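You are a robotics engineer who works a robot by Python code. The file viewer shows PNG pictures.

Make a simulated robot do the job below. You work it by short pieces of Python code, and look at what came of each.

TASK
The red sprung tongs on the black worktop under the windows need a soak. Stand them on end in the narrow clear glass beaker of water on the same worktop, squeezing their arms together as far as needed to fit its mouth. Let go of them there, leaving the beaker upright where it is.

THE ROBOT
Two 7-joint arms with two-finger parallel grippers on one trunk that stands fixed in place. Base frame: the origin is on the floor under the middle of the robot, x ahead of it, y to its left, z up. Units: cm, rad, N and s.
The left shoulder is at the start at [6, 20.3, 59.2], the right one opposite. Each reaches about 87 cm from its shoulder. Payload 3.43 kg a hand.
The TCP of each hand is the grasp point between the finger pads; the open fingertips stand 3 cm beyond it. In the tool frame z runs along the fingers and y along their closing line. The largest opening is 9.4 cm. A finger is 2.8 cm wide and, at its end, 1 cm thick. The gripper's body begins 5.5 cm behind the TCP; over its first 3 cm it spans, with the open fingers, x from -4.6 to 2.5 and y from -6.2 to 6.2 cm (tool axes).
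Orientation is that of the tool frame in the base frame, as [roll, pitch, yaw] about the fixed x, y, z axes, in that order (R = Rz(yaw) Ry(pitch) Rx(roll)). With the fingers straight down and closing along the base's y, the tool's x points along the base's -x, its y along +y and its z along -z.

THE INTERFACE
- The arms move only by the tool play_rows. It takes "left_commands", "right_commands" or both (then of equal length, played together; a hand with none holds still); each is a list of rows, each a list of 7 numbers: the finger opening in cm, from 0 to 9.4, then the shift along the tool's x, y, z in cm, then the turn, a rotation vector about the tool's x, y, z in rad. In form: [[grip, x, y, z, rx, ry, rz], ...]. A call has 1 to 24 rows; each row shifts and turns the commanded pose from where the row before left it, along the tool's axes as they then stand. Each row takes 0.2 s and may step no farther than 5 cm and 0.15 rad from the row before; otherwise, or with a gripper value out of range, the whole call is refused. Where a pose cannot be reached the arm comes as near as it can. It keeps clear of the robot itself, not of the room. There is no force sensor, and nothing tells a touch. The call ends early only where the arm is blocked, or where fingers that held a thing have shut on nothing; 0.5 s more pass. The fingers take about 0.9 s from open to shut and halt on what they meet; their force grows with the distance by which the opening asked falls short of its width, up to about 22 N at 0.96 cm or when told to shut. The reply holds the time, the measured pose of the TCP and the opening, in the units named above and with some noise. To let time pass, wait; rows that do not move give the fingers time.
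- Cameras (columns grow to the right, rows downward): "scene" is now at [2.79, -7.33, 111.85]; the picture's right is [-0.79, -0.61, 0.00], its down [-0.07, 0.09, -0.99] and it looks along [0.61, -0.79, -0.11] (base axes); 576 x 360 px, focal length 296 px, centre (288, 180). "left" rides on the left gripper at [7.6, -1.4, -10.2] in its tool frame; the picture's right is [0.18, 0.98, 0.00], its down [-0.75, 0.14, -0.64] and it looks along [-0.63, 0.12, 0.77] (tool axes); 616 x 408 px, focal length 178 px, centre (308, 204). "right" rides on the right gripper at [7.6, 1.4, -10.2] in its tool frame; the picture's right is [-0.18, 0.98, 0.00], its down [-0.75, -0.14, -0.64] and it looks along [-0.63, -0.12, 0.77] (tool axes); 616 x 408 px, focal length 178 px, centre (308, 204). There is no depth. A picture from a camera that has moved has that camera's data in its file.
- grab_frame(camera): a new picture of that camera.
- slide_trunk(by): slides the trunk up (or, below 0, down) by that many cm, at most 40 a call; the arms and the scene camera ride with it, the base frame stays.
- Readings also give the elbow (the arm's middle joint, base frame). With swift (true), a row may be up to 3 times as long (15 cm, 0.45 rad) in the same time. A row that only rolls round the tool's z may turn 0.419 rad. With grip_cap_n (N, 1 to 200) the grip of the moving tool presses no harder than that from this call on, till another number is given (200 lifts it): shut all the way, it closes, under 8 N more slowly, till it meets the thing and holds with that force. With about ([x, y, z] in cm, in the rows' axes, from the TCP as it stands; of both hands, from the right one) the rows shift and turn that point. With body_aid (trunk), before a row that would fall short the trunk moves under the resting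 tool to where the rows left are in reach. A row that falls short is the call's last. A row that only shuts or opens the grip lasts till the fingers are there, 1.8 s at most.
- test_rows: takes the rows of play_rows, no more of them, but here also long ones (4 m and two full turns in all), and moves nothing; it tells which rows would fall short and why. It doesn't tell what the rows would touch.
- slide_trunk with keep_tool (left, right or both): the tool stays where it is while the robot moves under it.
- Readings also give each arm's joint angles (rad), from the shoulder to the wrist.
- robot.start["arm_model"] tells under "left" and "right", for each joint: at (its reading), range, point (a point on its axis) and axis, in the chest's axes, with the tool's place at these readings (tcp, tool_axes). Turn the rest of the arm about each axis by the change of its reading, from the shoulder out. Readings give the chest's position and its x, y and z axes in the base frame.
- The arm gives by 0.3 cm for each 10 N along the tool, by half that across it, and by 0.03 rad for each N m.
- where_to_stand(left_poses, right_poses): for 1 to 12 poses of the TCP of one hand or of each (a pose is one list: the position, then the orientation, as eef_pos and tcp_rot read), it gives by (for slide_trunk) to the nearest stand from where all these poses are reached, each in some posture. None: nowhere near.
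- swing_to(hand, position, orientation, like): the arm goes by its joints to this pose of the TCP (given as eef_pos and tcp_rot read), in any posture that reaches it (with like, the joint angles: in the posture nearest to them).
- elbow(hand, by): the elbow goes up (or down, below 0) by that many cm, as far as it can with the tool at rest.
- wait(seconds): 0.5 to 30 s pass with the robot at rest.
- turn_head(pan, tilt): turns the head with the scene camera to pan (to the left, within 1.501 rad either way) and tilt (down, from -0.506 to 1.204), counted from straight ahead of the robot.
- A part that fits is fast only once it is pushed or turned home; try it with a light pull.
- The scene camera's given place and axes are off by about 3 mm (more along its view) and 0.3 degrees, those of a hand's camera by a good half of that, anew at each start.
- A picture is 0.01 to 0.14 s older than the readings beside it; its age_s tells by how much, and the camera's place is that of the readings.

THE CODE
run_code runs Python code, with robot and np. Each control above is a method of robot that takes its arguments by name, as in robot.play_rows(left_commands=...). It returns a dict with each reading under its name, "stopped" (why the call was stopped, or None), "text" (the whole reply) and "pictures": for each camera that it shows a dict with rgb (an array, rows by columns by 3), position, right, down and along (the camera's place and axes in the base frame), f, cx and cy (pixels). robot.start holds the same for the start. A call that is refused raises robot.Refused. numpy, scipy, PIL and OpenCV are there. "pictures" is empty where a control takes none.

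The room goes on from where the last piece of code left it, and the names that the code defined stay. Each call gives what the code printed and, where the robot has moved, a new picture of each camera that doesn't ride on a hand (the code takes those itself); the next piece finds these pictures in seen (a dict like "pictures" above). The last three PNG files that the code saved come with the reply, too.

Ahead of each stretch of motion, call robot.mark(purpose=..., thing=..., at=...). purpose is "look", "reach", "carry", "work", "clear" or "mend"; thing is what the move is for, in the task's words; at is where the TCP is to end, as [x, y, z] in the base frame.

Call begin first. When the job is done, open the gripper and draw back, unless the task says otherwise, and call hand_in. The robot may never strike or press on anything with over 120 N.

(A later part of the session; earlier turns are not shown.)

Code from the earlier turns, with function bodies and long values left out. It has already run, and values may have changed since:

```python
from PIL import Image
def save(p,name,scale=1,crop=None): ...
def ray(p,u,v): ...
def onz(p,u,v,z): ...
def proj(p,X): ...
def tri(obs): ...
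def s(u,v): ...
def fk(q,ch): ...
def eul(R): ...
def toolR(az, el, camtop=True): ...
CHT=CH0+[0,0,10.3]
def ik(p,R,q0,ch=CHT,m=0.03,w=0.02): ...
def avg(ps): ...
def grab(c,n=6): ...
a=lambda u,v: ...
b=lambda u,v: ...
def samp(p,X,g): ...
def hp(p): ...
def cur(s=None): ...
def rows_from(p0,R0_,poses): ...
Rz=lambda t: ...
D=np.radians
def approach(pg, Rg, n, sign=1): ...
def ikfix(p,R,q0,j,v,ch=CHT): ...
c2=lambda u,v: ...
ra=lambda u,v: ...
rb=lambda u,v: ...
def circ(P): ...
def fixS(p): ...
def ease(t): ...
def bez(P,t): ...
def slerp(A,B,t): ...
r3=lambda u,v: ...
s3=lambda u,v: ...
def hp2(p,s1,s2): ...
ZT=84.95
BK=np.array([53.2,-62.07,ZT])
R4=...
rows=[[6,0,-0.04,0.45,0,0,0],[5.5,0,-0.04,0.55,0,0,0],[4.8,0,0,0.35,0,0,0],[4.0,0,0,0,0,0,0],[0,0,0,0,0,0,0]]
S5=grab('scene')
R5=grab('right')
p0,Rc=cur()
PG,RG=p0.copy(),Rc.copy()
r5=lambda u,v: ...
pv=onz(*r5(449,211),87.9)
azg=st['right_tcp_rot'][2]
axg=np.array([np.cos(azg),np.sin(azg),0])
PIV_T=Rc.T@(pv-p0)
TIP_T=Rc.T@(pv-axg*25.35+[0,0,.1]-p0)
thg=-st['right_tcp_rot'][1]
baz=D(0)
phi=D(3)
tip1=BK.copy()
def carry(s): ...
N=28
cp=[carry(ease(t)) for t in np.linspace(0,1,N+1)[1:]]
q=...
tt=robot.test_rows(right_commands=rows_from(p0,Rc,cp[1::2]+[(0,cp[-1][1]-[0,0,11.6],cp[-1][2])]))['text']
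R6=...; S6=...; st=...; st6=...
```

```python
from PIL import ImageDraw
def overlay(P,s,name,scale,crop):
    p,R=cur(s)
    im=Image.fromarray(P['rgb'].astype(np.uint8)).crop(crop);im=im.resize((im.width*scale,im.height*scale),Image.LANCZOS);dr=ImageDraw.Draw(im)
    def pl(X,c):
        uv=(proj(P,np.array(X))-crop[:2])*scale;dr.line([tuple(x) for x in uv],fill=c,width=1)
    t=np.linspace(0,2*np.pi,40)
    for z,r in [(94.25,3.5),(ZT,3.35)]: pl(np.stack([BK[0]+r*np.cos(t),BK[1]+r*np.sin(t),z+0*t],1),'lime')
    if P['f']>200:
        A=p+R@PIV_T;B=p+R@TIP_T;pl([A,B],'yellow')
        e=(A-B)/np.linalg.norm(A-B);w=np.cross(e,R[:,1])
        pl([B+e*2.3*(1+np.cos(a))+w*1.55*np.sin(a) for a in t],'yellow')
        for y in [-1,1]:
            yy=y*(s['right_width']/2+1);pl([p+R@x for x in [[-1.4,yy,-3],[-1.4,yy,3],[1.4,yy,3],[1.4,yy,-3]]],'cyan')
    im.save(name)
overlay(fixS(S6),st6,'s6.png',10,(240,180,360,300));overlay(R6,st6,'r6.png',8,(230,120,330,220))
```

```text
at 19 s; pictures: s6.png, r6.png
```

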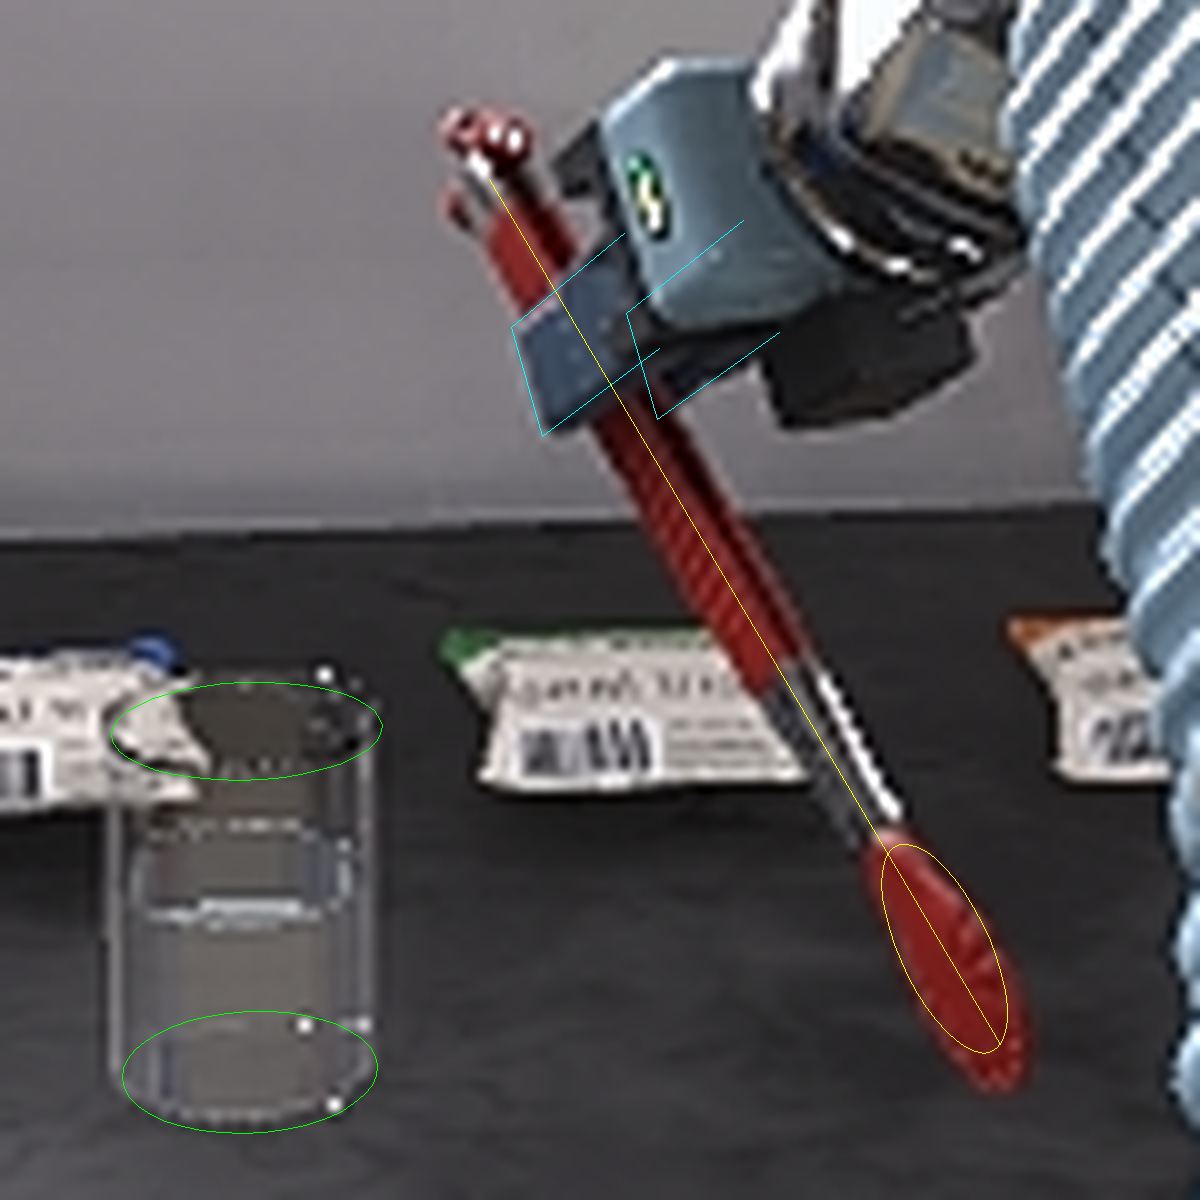

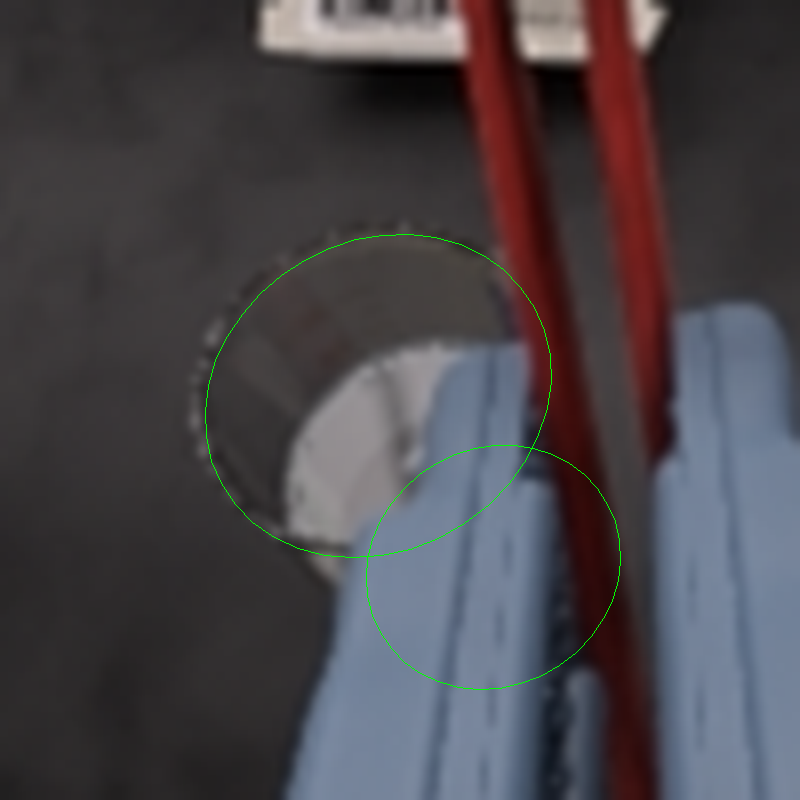

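```python
BK=np.array([53.33,-61.95,85.05])
off=np.array([0.05,0.12,0.6])
rest=[(0,p+off*ease((i+1)/14),R) for i,(g,p,R) in enumerate(cp[14:])]
robot.mark(purpose='carry',thing='red sprung tongs',at=list(map(float,rest[-1][1])))
st=robot.play_rows(right_commands=rows_from(cp[13][1],cp[13][2],rest));print(st['text'],rest[-1][1],eul(rest[-1][2]))
S7=grab('scene');R7=grab('right');st7=st
save(R7,'r7.png',5,(200,40,420,260));overlay(fixS(S7),st7,'s7.png',8,(220,120,360,300))
```

```text
clock: 21.9
left_eef_pos: [42.45, 20.23, 95.97]
left_tcp_rot: [3.139, -0.002, -3.141]
left_width: 9.41
left_joint angles: [-0.372, 0.183, 0.058, 1.143, -0.353, 1.944, 0.321]
left_elbow: [15.05, 27.96, 101.74]
right_eef_pos: [52.14, -61.8, 115.7]
right_tcp_rot: [0.006, -1.228, 3.138]
right_width: 1.3
right_joint angles: [0.648, 0.218, -0.171, 0.846, 1.607, 0.855, 1.599]
right_elbow: [14.26, -38.14, 97.51]
right joints allow a turn about the tool's z of: [1.396, -4.538]
trunk travel left (down, up): [-25.0, 0.0]
chest position: [-0.02, -0.03, 69.42]
chest axes: [[1.0, 0.0, -0.0019], [0.0, 1.0, 0.0011], [0.0019, -0.0011, 1.0]]
head pan, tilt: [-0.913, 0.113] [ 52.153 -61.95  115.644] [ 0.    -1.226  3.142]
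at 22 s; pictures: scene, r7.png, s7.png
```

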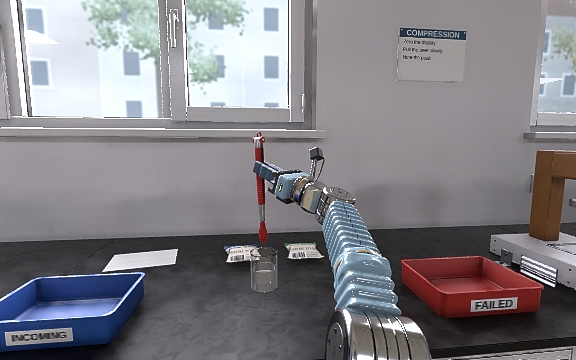

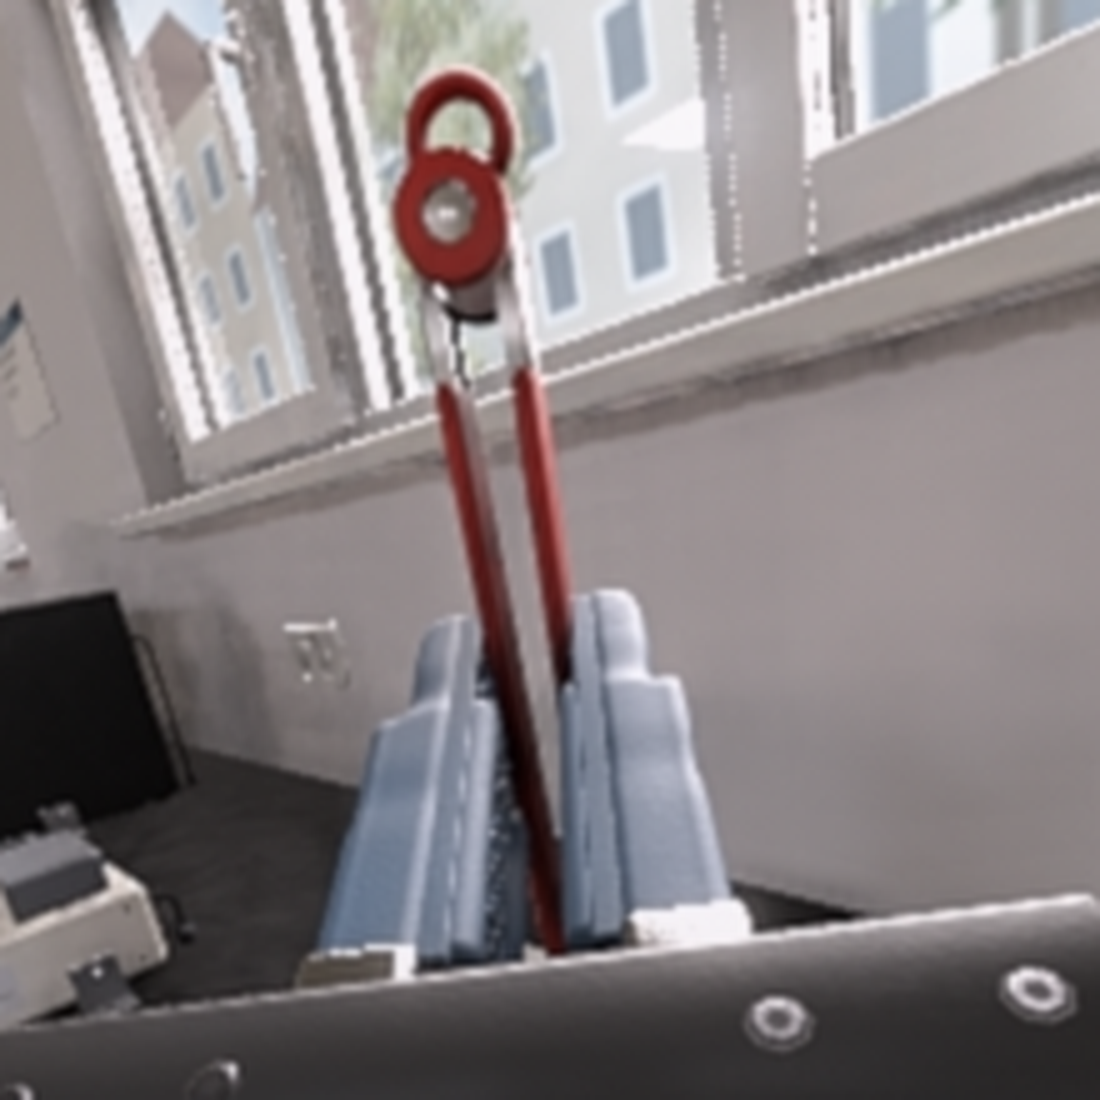

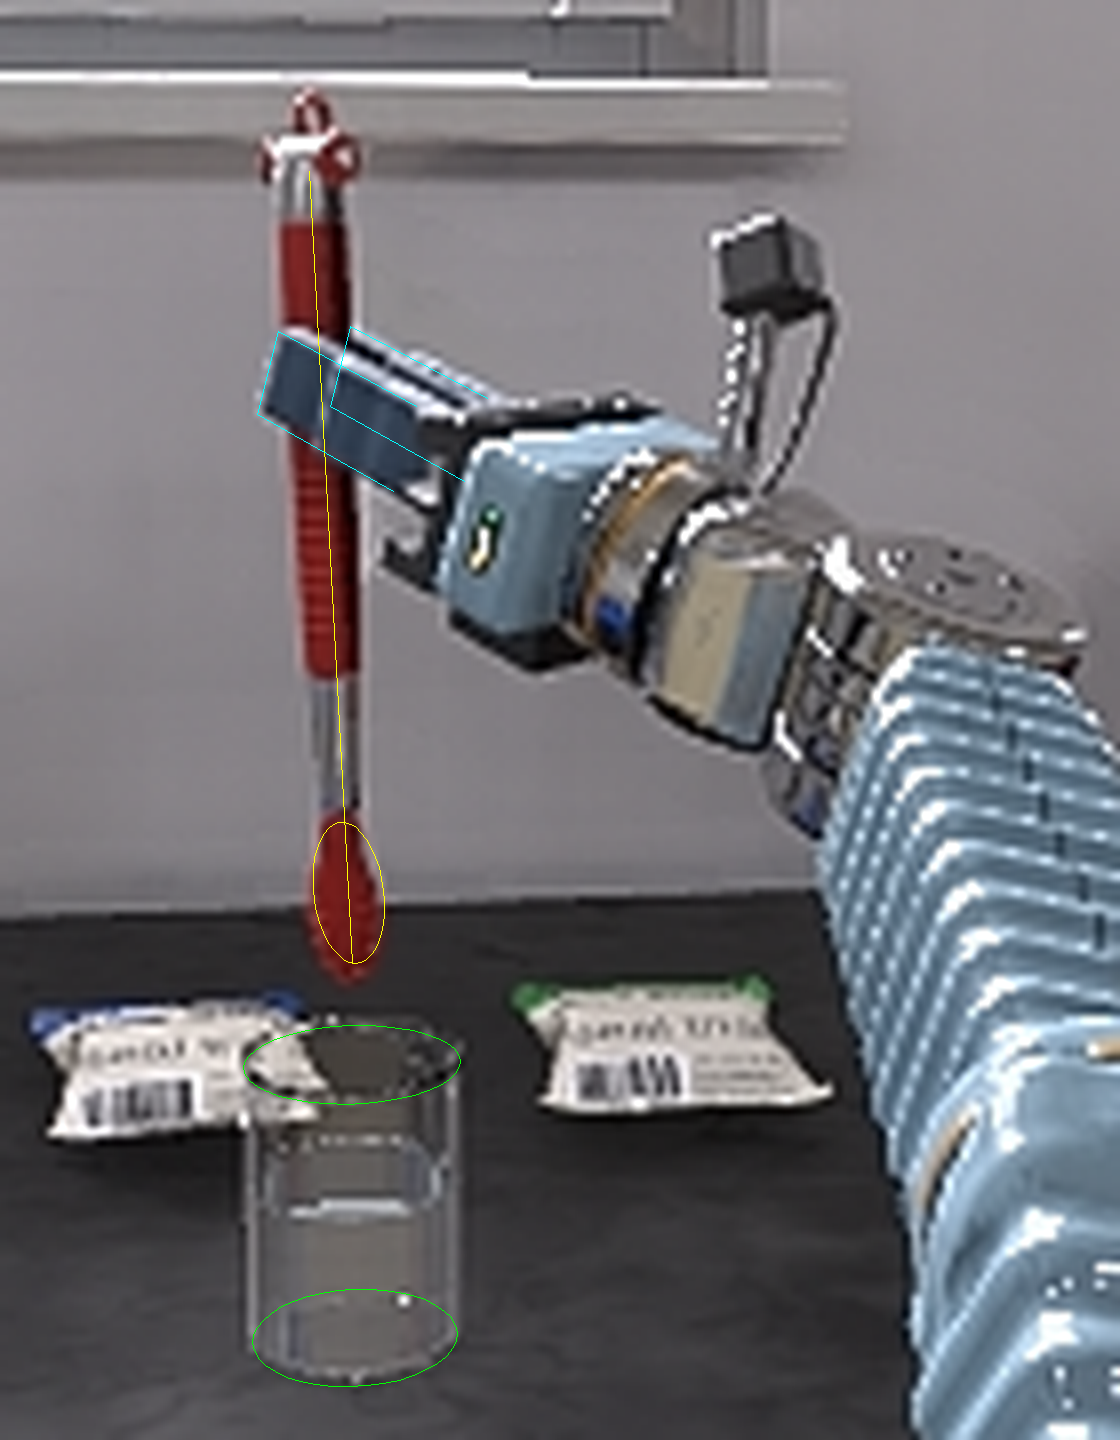

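```python
p0,Rc=cur()
dv=np.array([-0.2,-0.13,-10.7])
poses=[(0,p0+dv*ease(t),Rc) for t in np.linspace(0,1,15)[1:]]
tt=robot.test_rows(right_commands=rows_from(p0,Rc,poses))['text'];print(tt)
q,e=ik(poses[-1][1],Rc,np.array(st['right_joint angles']));print(fk(q,CHT)[2])
if 'every row is in reach' in tt:
    robot.mark(purpose='carry',thing='red sprung tongs',at=list(map(float,poses[-1][1])))
    st=robot.play_rows(right_commands=rows_from(p0,Rc,poses));print(st['text'],poses[-1][1])
    S8=grab('scene');R8=grab('right');st8=st
    save(R8,'r8.png',5,(200,40,420,260));overlay(fixS(S8),st8,'s8.png',8,(220,160,360,300));save(S8,'s8b.png',16,(235,235,295,300))
```

```text
every row is in reach
[[  6.08  -14.705  54.338]
 [  6.076 -20.252  69.546]
 [  7.273 -24.666  78.77 ]
 [ 12.387 -37.365  98.846]
 [ 18.701 -45.822 101.02 ]
 [ 32.633 -61.991  98.108]
 [ 39.226 -61.971 100.462]]
clock: 25.0
left_eef_pos: [42.46, 20.23, 95.97]
left_tcp_rot: [3.139, -0.002, -3.141]
left_width: 9.41
left_joint angles: [-0.372, 0.183, 0.058, 1.143, -0.353, 1.944, 0.321]
left_elbow: [15.05, 27.96, 101.74]
right_eef_pos: [52.03, -62.02, 105.03]
right_tcp_rot: [0.004, -1.228, 3.14]
right_width: 1.3
right_joint angles: [0.707, 0.145, -0.152, 1.288, 1.89, 0.969, 1.143]
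right_elbow: [12.04, -37.48, 98.81]
right joints allow a turn about the tool's z of: [1.745, -4.014]
trunk travel left (down, up): [-25.0, 0.0]
chest position: [-0.02, -0.03, 69.42]
chest axes: [[1.0, 0.0, -0.0019], [0.0, 1.0, 0.0012], [0.0019, -0.0012, 1.0]]
head pan, tilt: [-0.913, 0.113] [ 51.94 -61.93 105.  ]
at 25 s; pictures: scene, r8.png, s8.png, s8b.png
```

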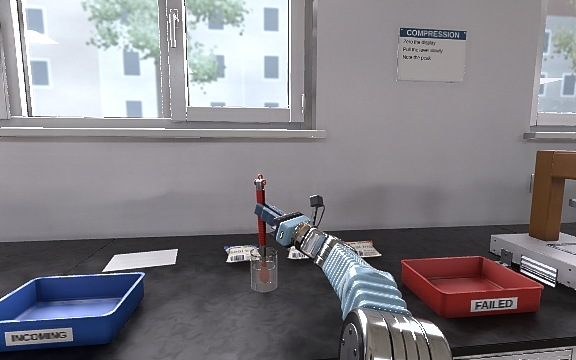

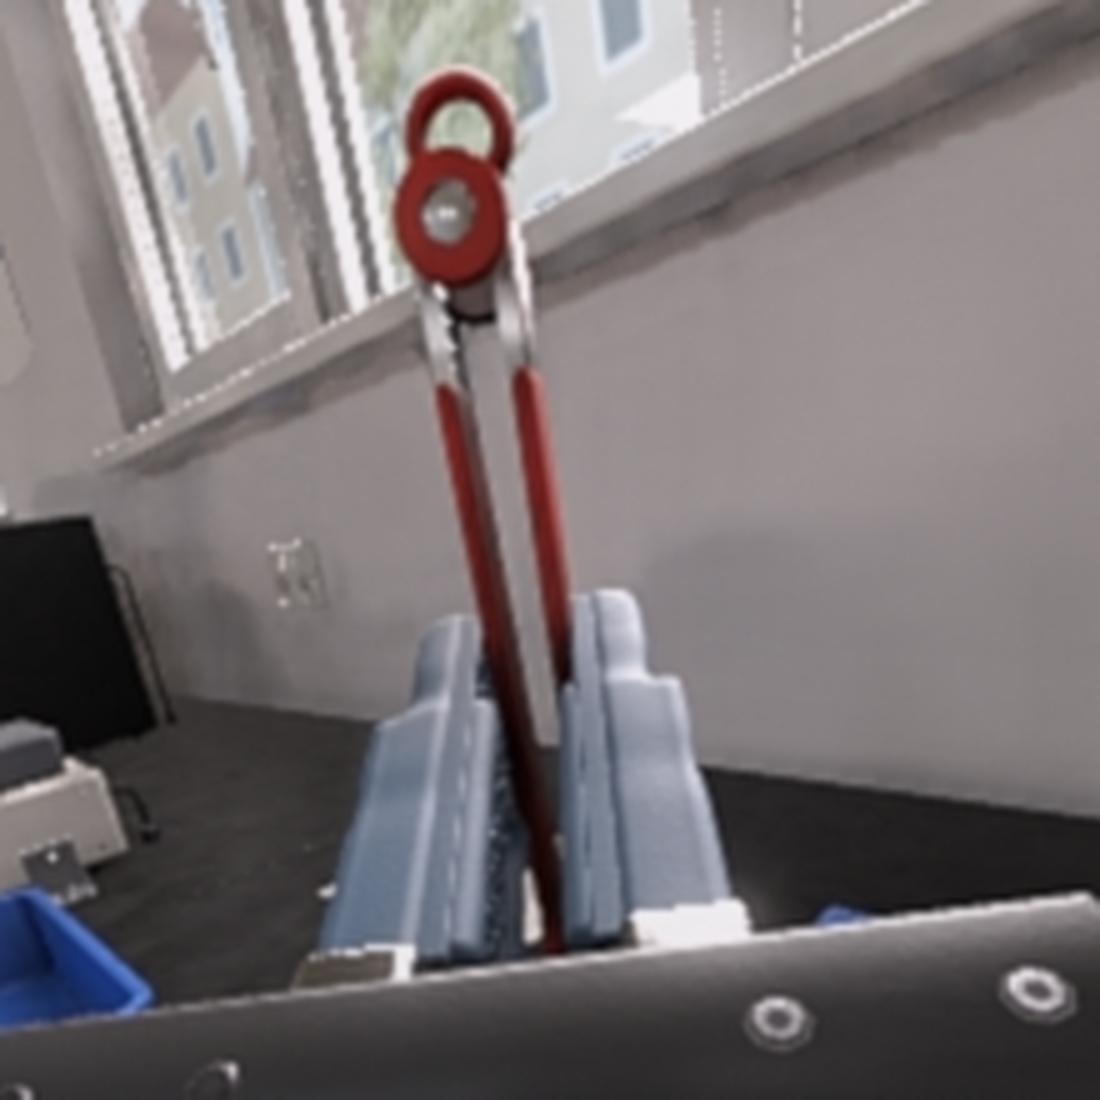

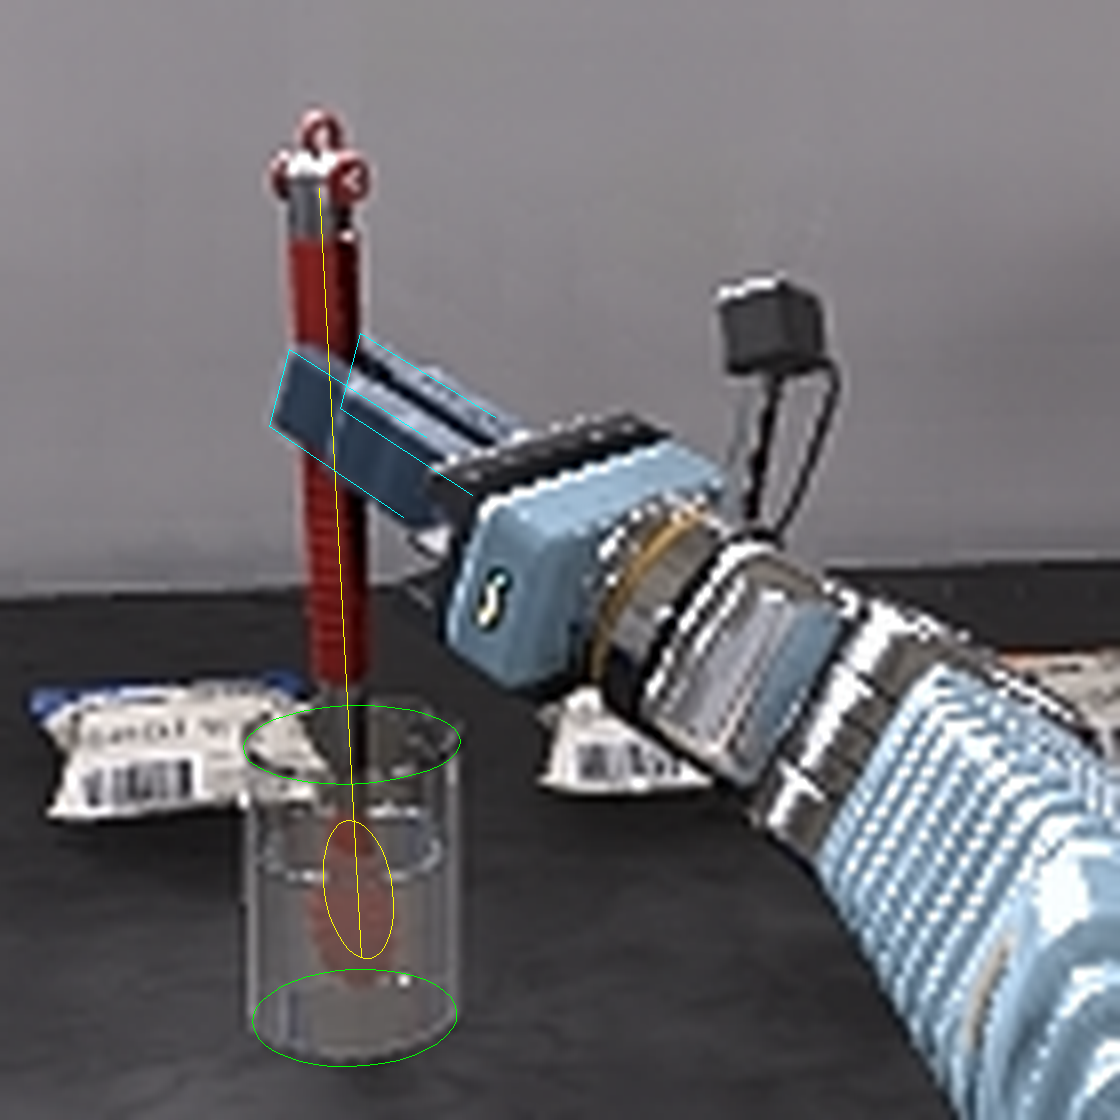

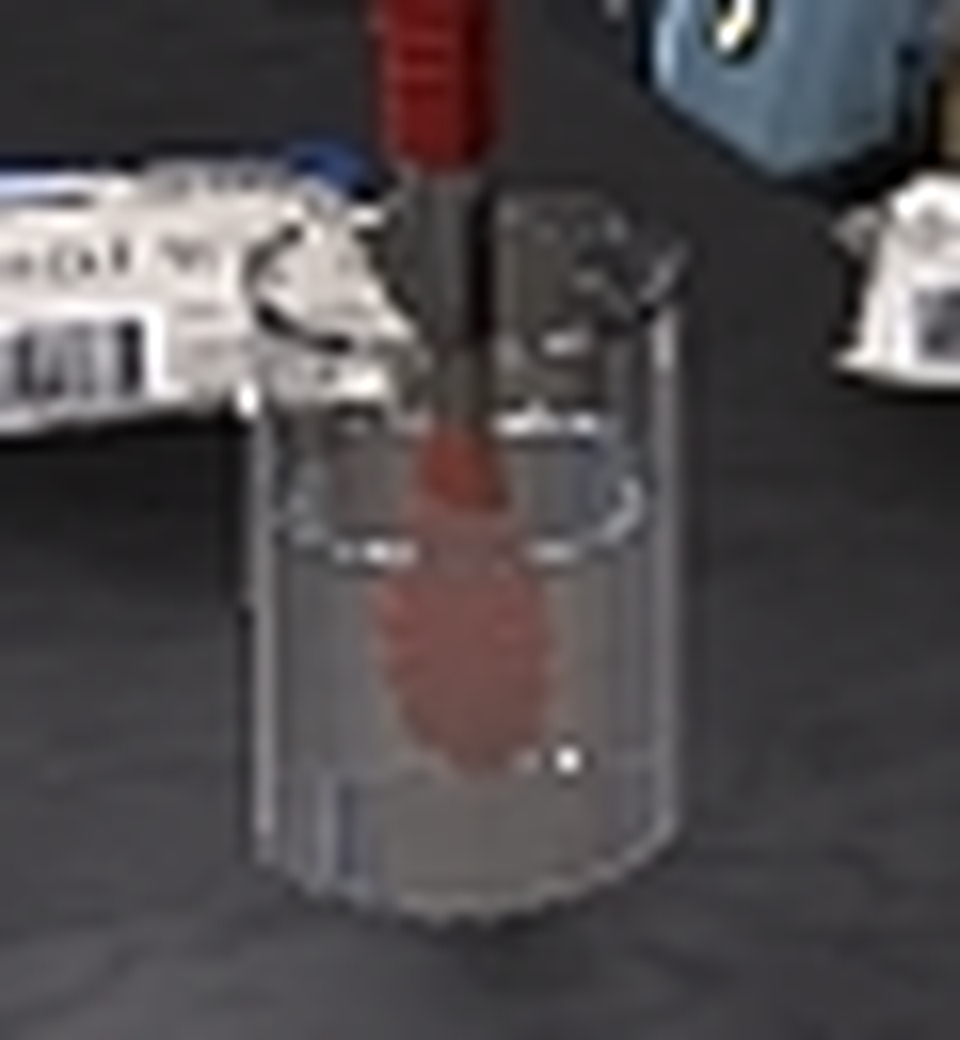

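```python
p0,Rc=cur()
dv=np.array([0,0.05,-0.45])
robot.mark(purpose='carry',thing='red sprung tongs',at=list(map(float,p0+dv)))
st=robot.play_rows(right_commands=rows_from(p0,Rc,[(0,p0+dv*.6,Rc),(0,p0+dv,Rc)]));print(st['right_eef_pos'],st['right_tcp_rot'],st['stopped'])
robot.mark(purpose='clear',thing='red sprung tongs',at=list(map(float,p0+dv)))
st=robot.play_rows(right_commands=[[g,0,0,0,0,0,0] for g in [1.4,1.8,2.2,2.6,3.2,6.0]]);print(st['text'])
S9=grab('scene');R9=grab('right');st9=st
save(R9,'r9.png',5,(200,40,420,260));overlay(fixS(S9),st9,'s9.png',8,(220,160,360,300))
```

```text
[51.91, -62.0, 104.62] [0.004, -1.228, 3.14] None
clock: 27.6
left_eef_pos: [42.45, 20.23, 95.97]
left_tcp_rot: [3.139, -0.002, -3.141]
left_width: 9.41
left_joint angles: [-0.374, 0.185, 0.058, 1.143, -0.353, 1.944, 0.321]
left_elbow: [15.05, 27.96, 101.74]
right_eef_pos: [51.78, -61.92, 104.73]
right_tcp_rot: [0.011, -1.228, 3.133]
right_width: 6.0
right_joint angles: [0.71, 0.143, -0.154, 1.304, 1.897, 0.979, 1.129]
right_elbow: [12.29, -37.23, 98.67]
right joints allow a turn about the tool's z of: [1.745, -4.014]
trunk travel left (down, up): [-25.0, 0.0]
chest position: [-0.02, -0.02, 69.43]
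chest axes: [[1.0, 0.0, -0.0018], [0.0, 1.0, 0.001], [0.0018, -0.001, 1.0]]
head pan, tilt: [-0.913, 0.113]
at 28 s; pictures: scene, r9.png, s9.png
```

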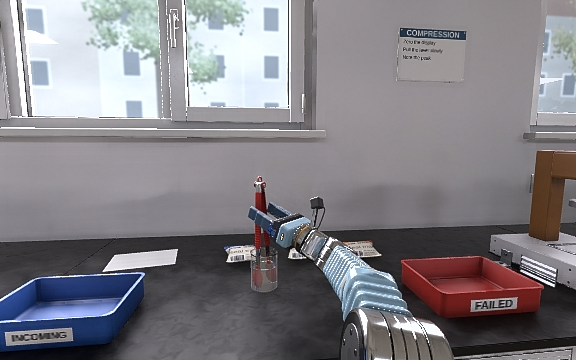

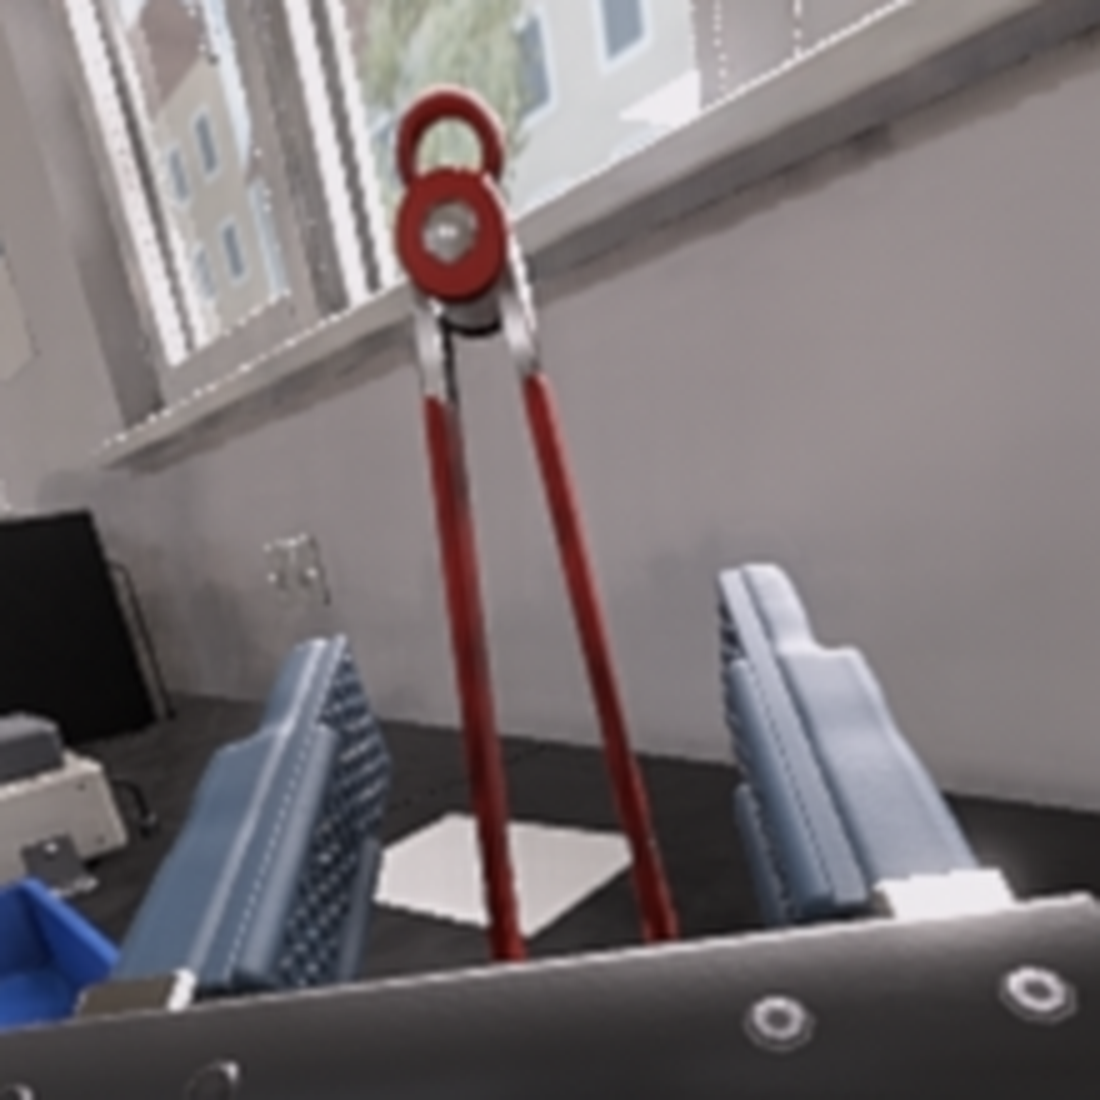

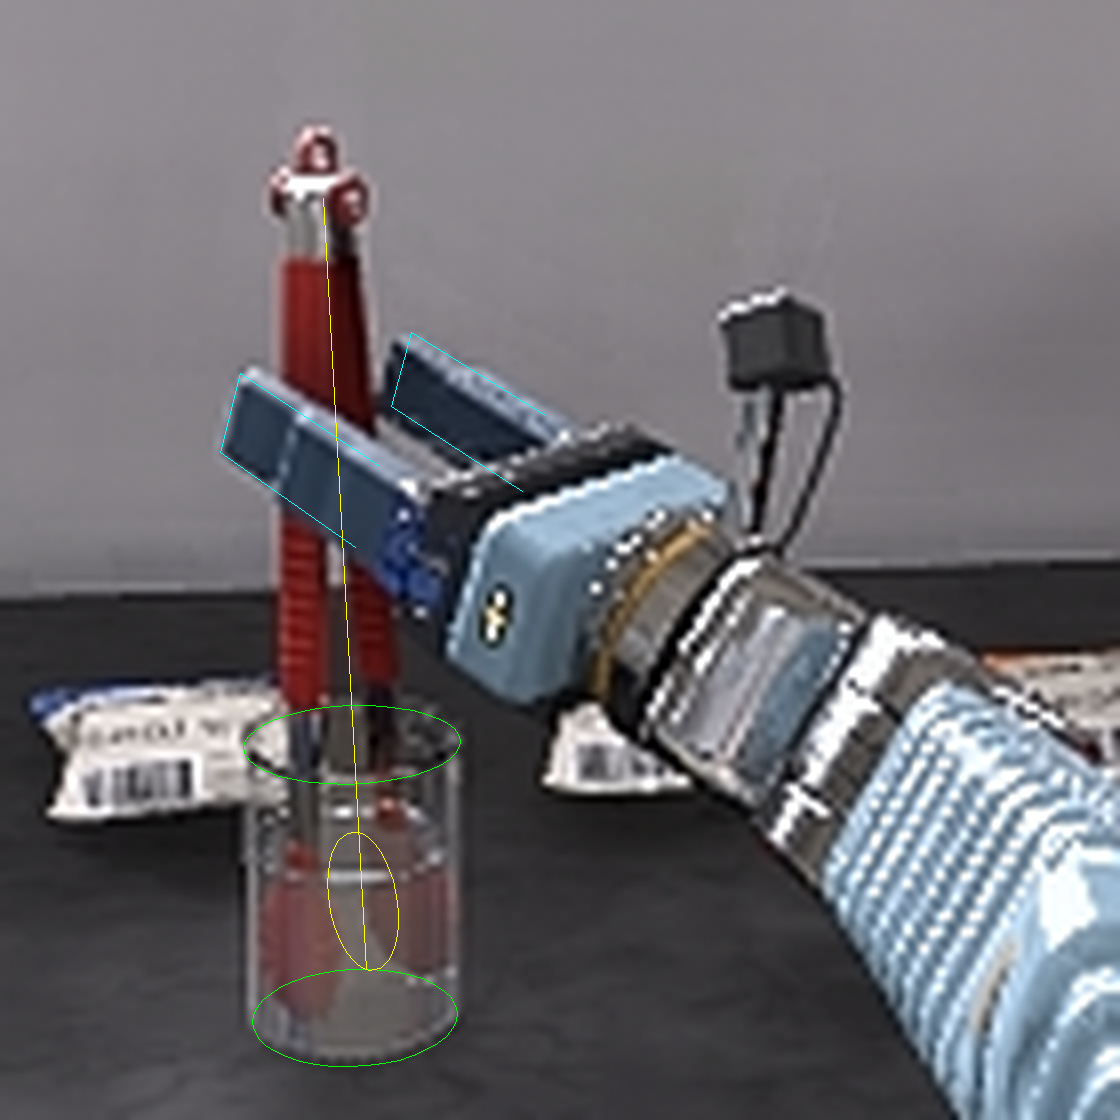

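```python
p0,Rc=cur()
dv=np.array([-14,0,2.5]);Re=toolR(0,D(5))
poses=[(min(9.4,6+8*t),p0+dv*ease(t),slerp(Rc,Re,ease(t))) for t in np.linspace(0,1,10)[1:]]
tt=robot.test_rows(right_commands=rows_from(p0,Rc,poses))['text'];print(tt)
if 'every row is in reach' in tt:
    robot.mark(purpose='clear',thing='red sprung tongs',at=list(map(float,poses[-1][1])))
    st=robot.play_rows(right_commands=rows_from(p0,Rc,poses));print(st['text'])
    import time;time.sleep(2)
    S10=grab('scene');R10=grab('right')
    save(R10,'r10.png',2.5);save(S10,'s10.png',8,(220,160,360,300))
```

```text
every row is in reach
clock: 29.9
left_eef_pos: [42.46, 20.24, 95.96]
left_tcp_rot: [3.139, -0.002, -3.141]
left_width: 9.41
left_joint angles: [-0.372, 0.185, 0.058, 1.143, -0.353, 1.944, 0.321]
left_elbow: [15.26, 28.18, 102.03]
right_eef_pos: [37.95, -61.84, 107.1]
right_tcp_rot: [-0.024, -1.481, -3.12]
right_width: 9.39
right_joint angles: [0.824, -0.106, -0.295, 1.346, 1.485, 1.154, 1.541]
right_elbow: [4.97, -32.77, 101.77]
right joints allow a turn about the tool's z of: [1.396, -4.538]
trunk travel left (down, up): [-25.0, 0.0]
chest position: [-0.05, -0.01, 69.43]
chest axes: [[1.0, 0.0, -0.0014], [0.0, 1.0, 0.0009], [0.0014, -0.0009, 1.0]]
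head pan, tilt: [-0.913, 0.113]
at 30 s; pictures: scene, r10.png, s10.png
```

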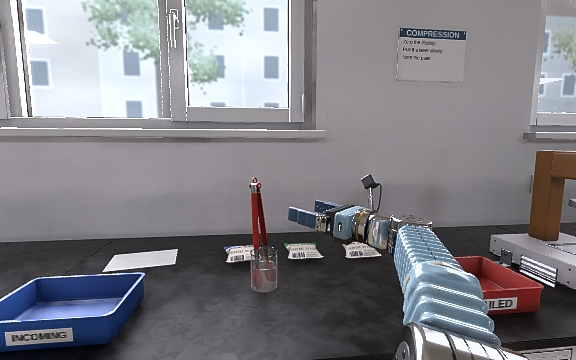

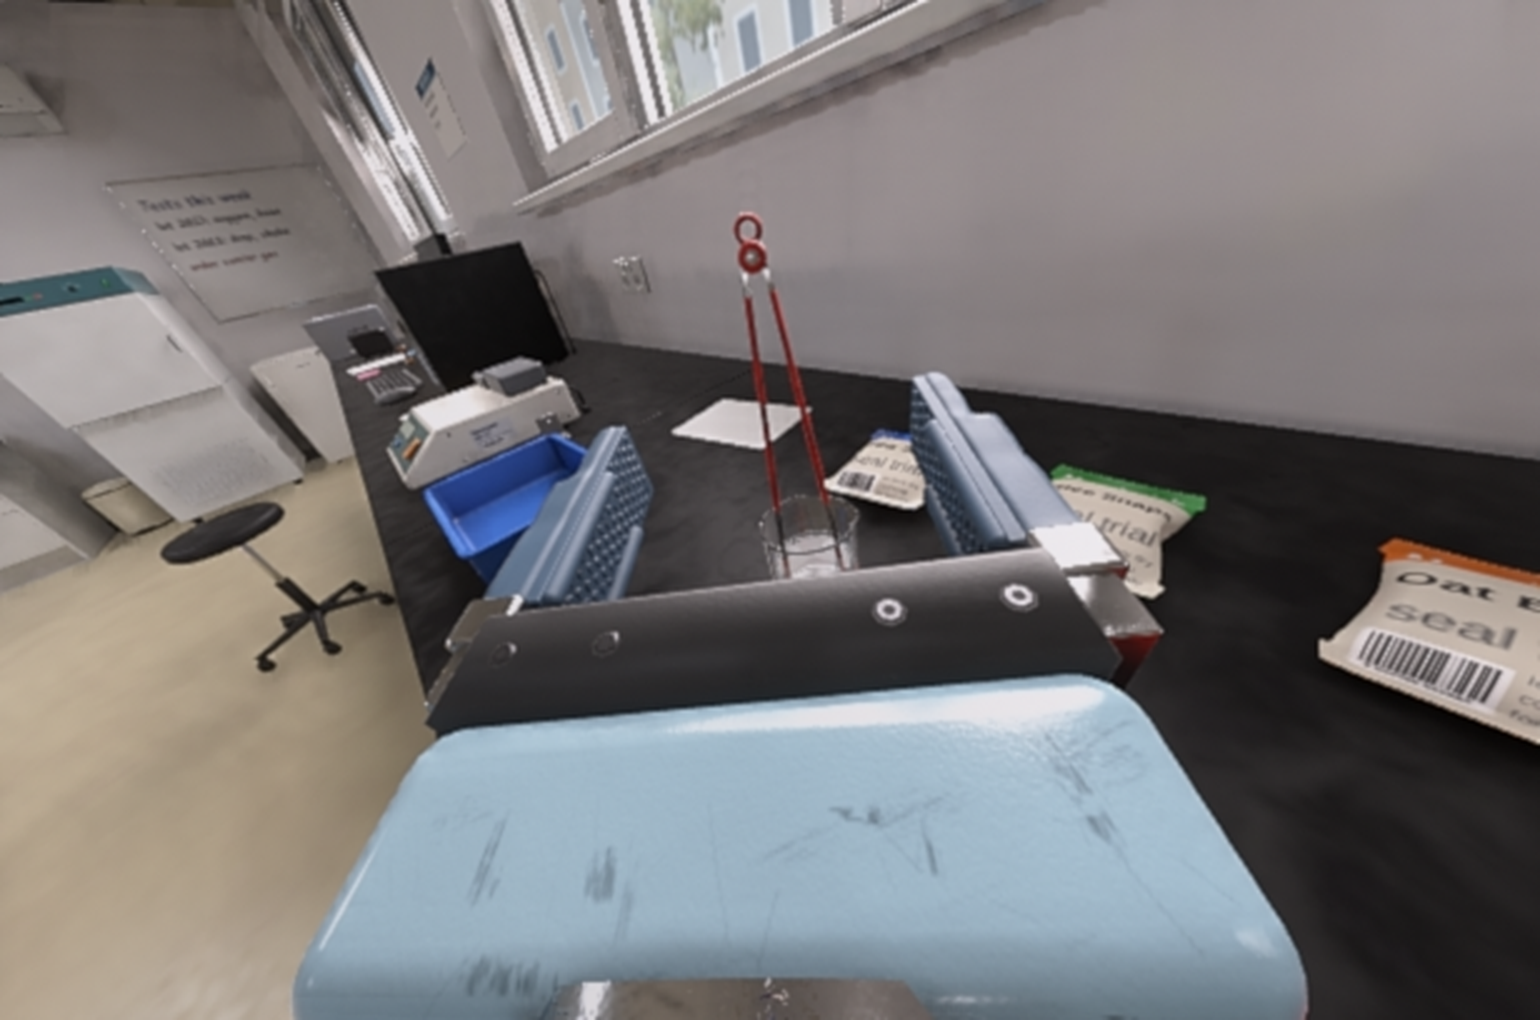

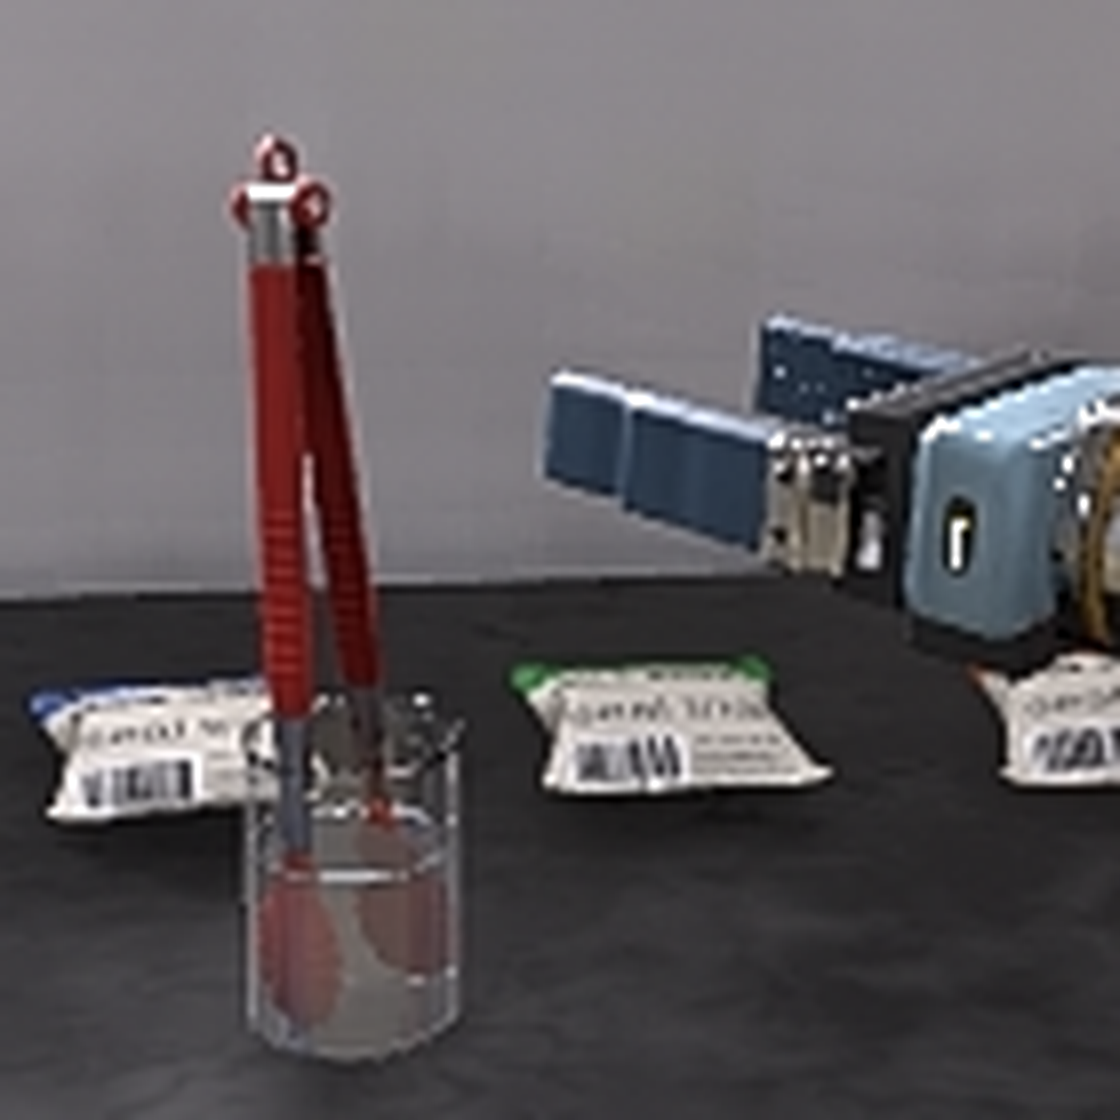

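```python
def top(P):
    g=P['rgb'][190:225,225:285];m=np.clip(g[...,0]-g[...,1]-25,0,None);return (m.sum(0)@np.arange(60))/m.sum()+225
print(top(S10))
for i in range(2):
    st=robot.wait(seconds=3);S11=grab('scene');print(st['clock'],top(S11))
overlay(fixS(S11),st9,'s11.png',8,(220,160,360,300))
```

```text
255.59116150228692
32.9 255.59193546311903
35.9 255.58924391915482
at 36 s; pictures: scene, s11.png
```

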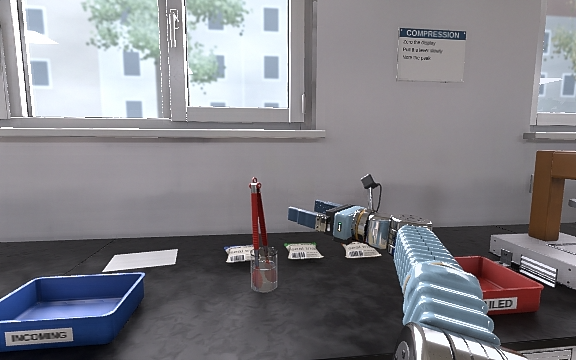

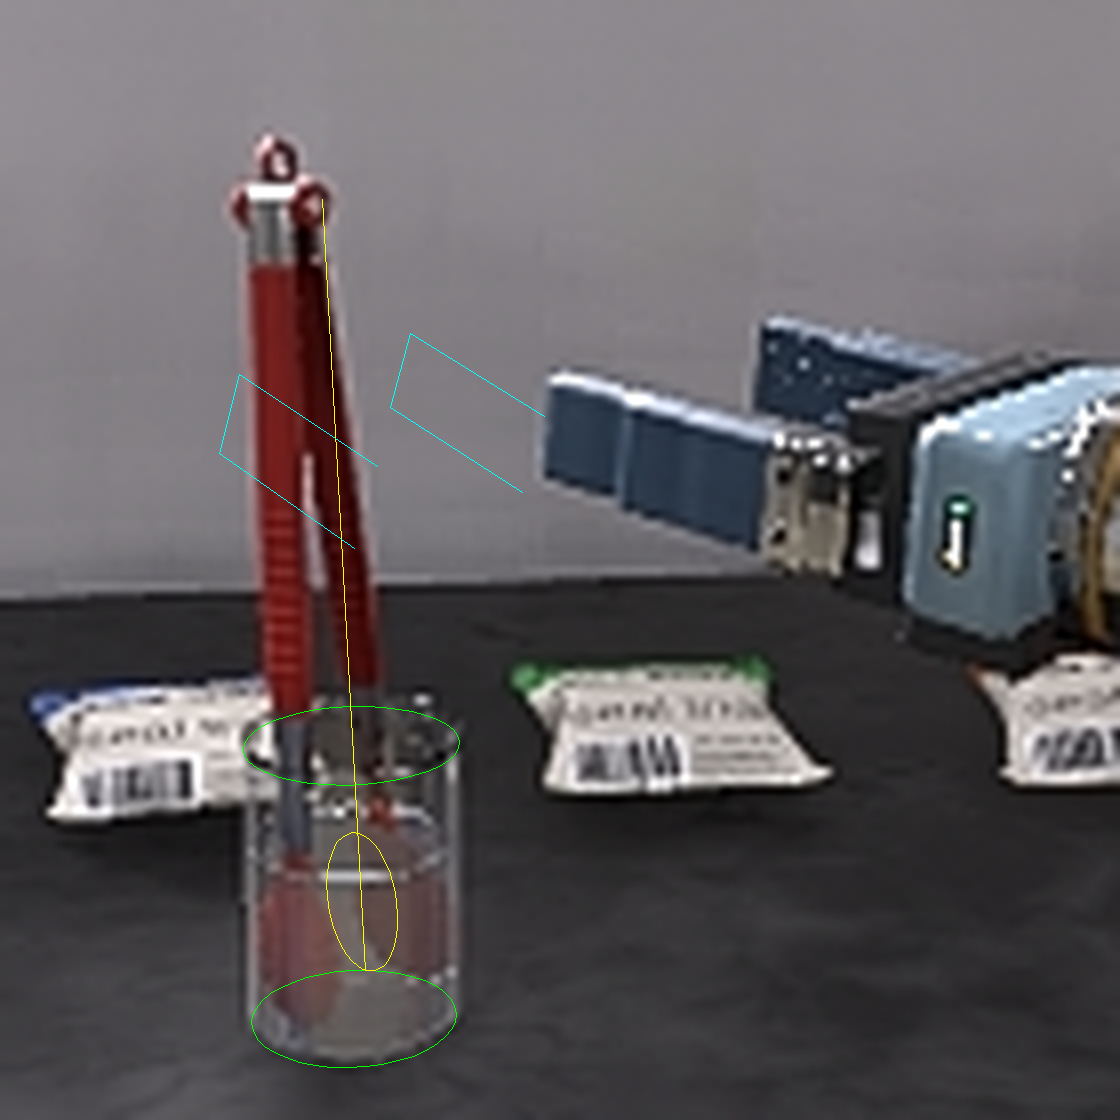

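Request:
hand_in()

```text
Handed in.
```

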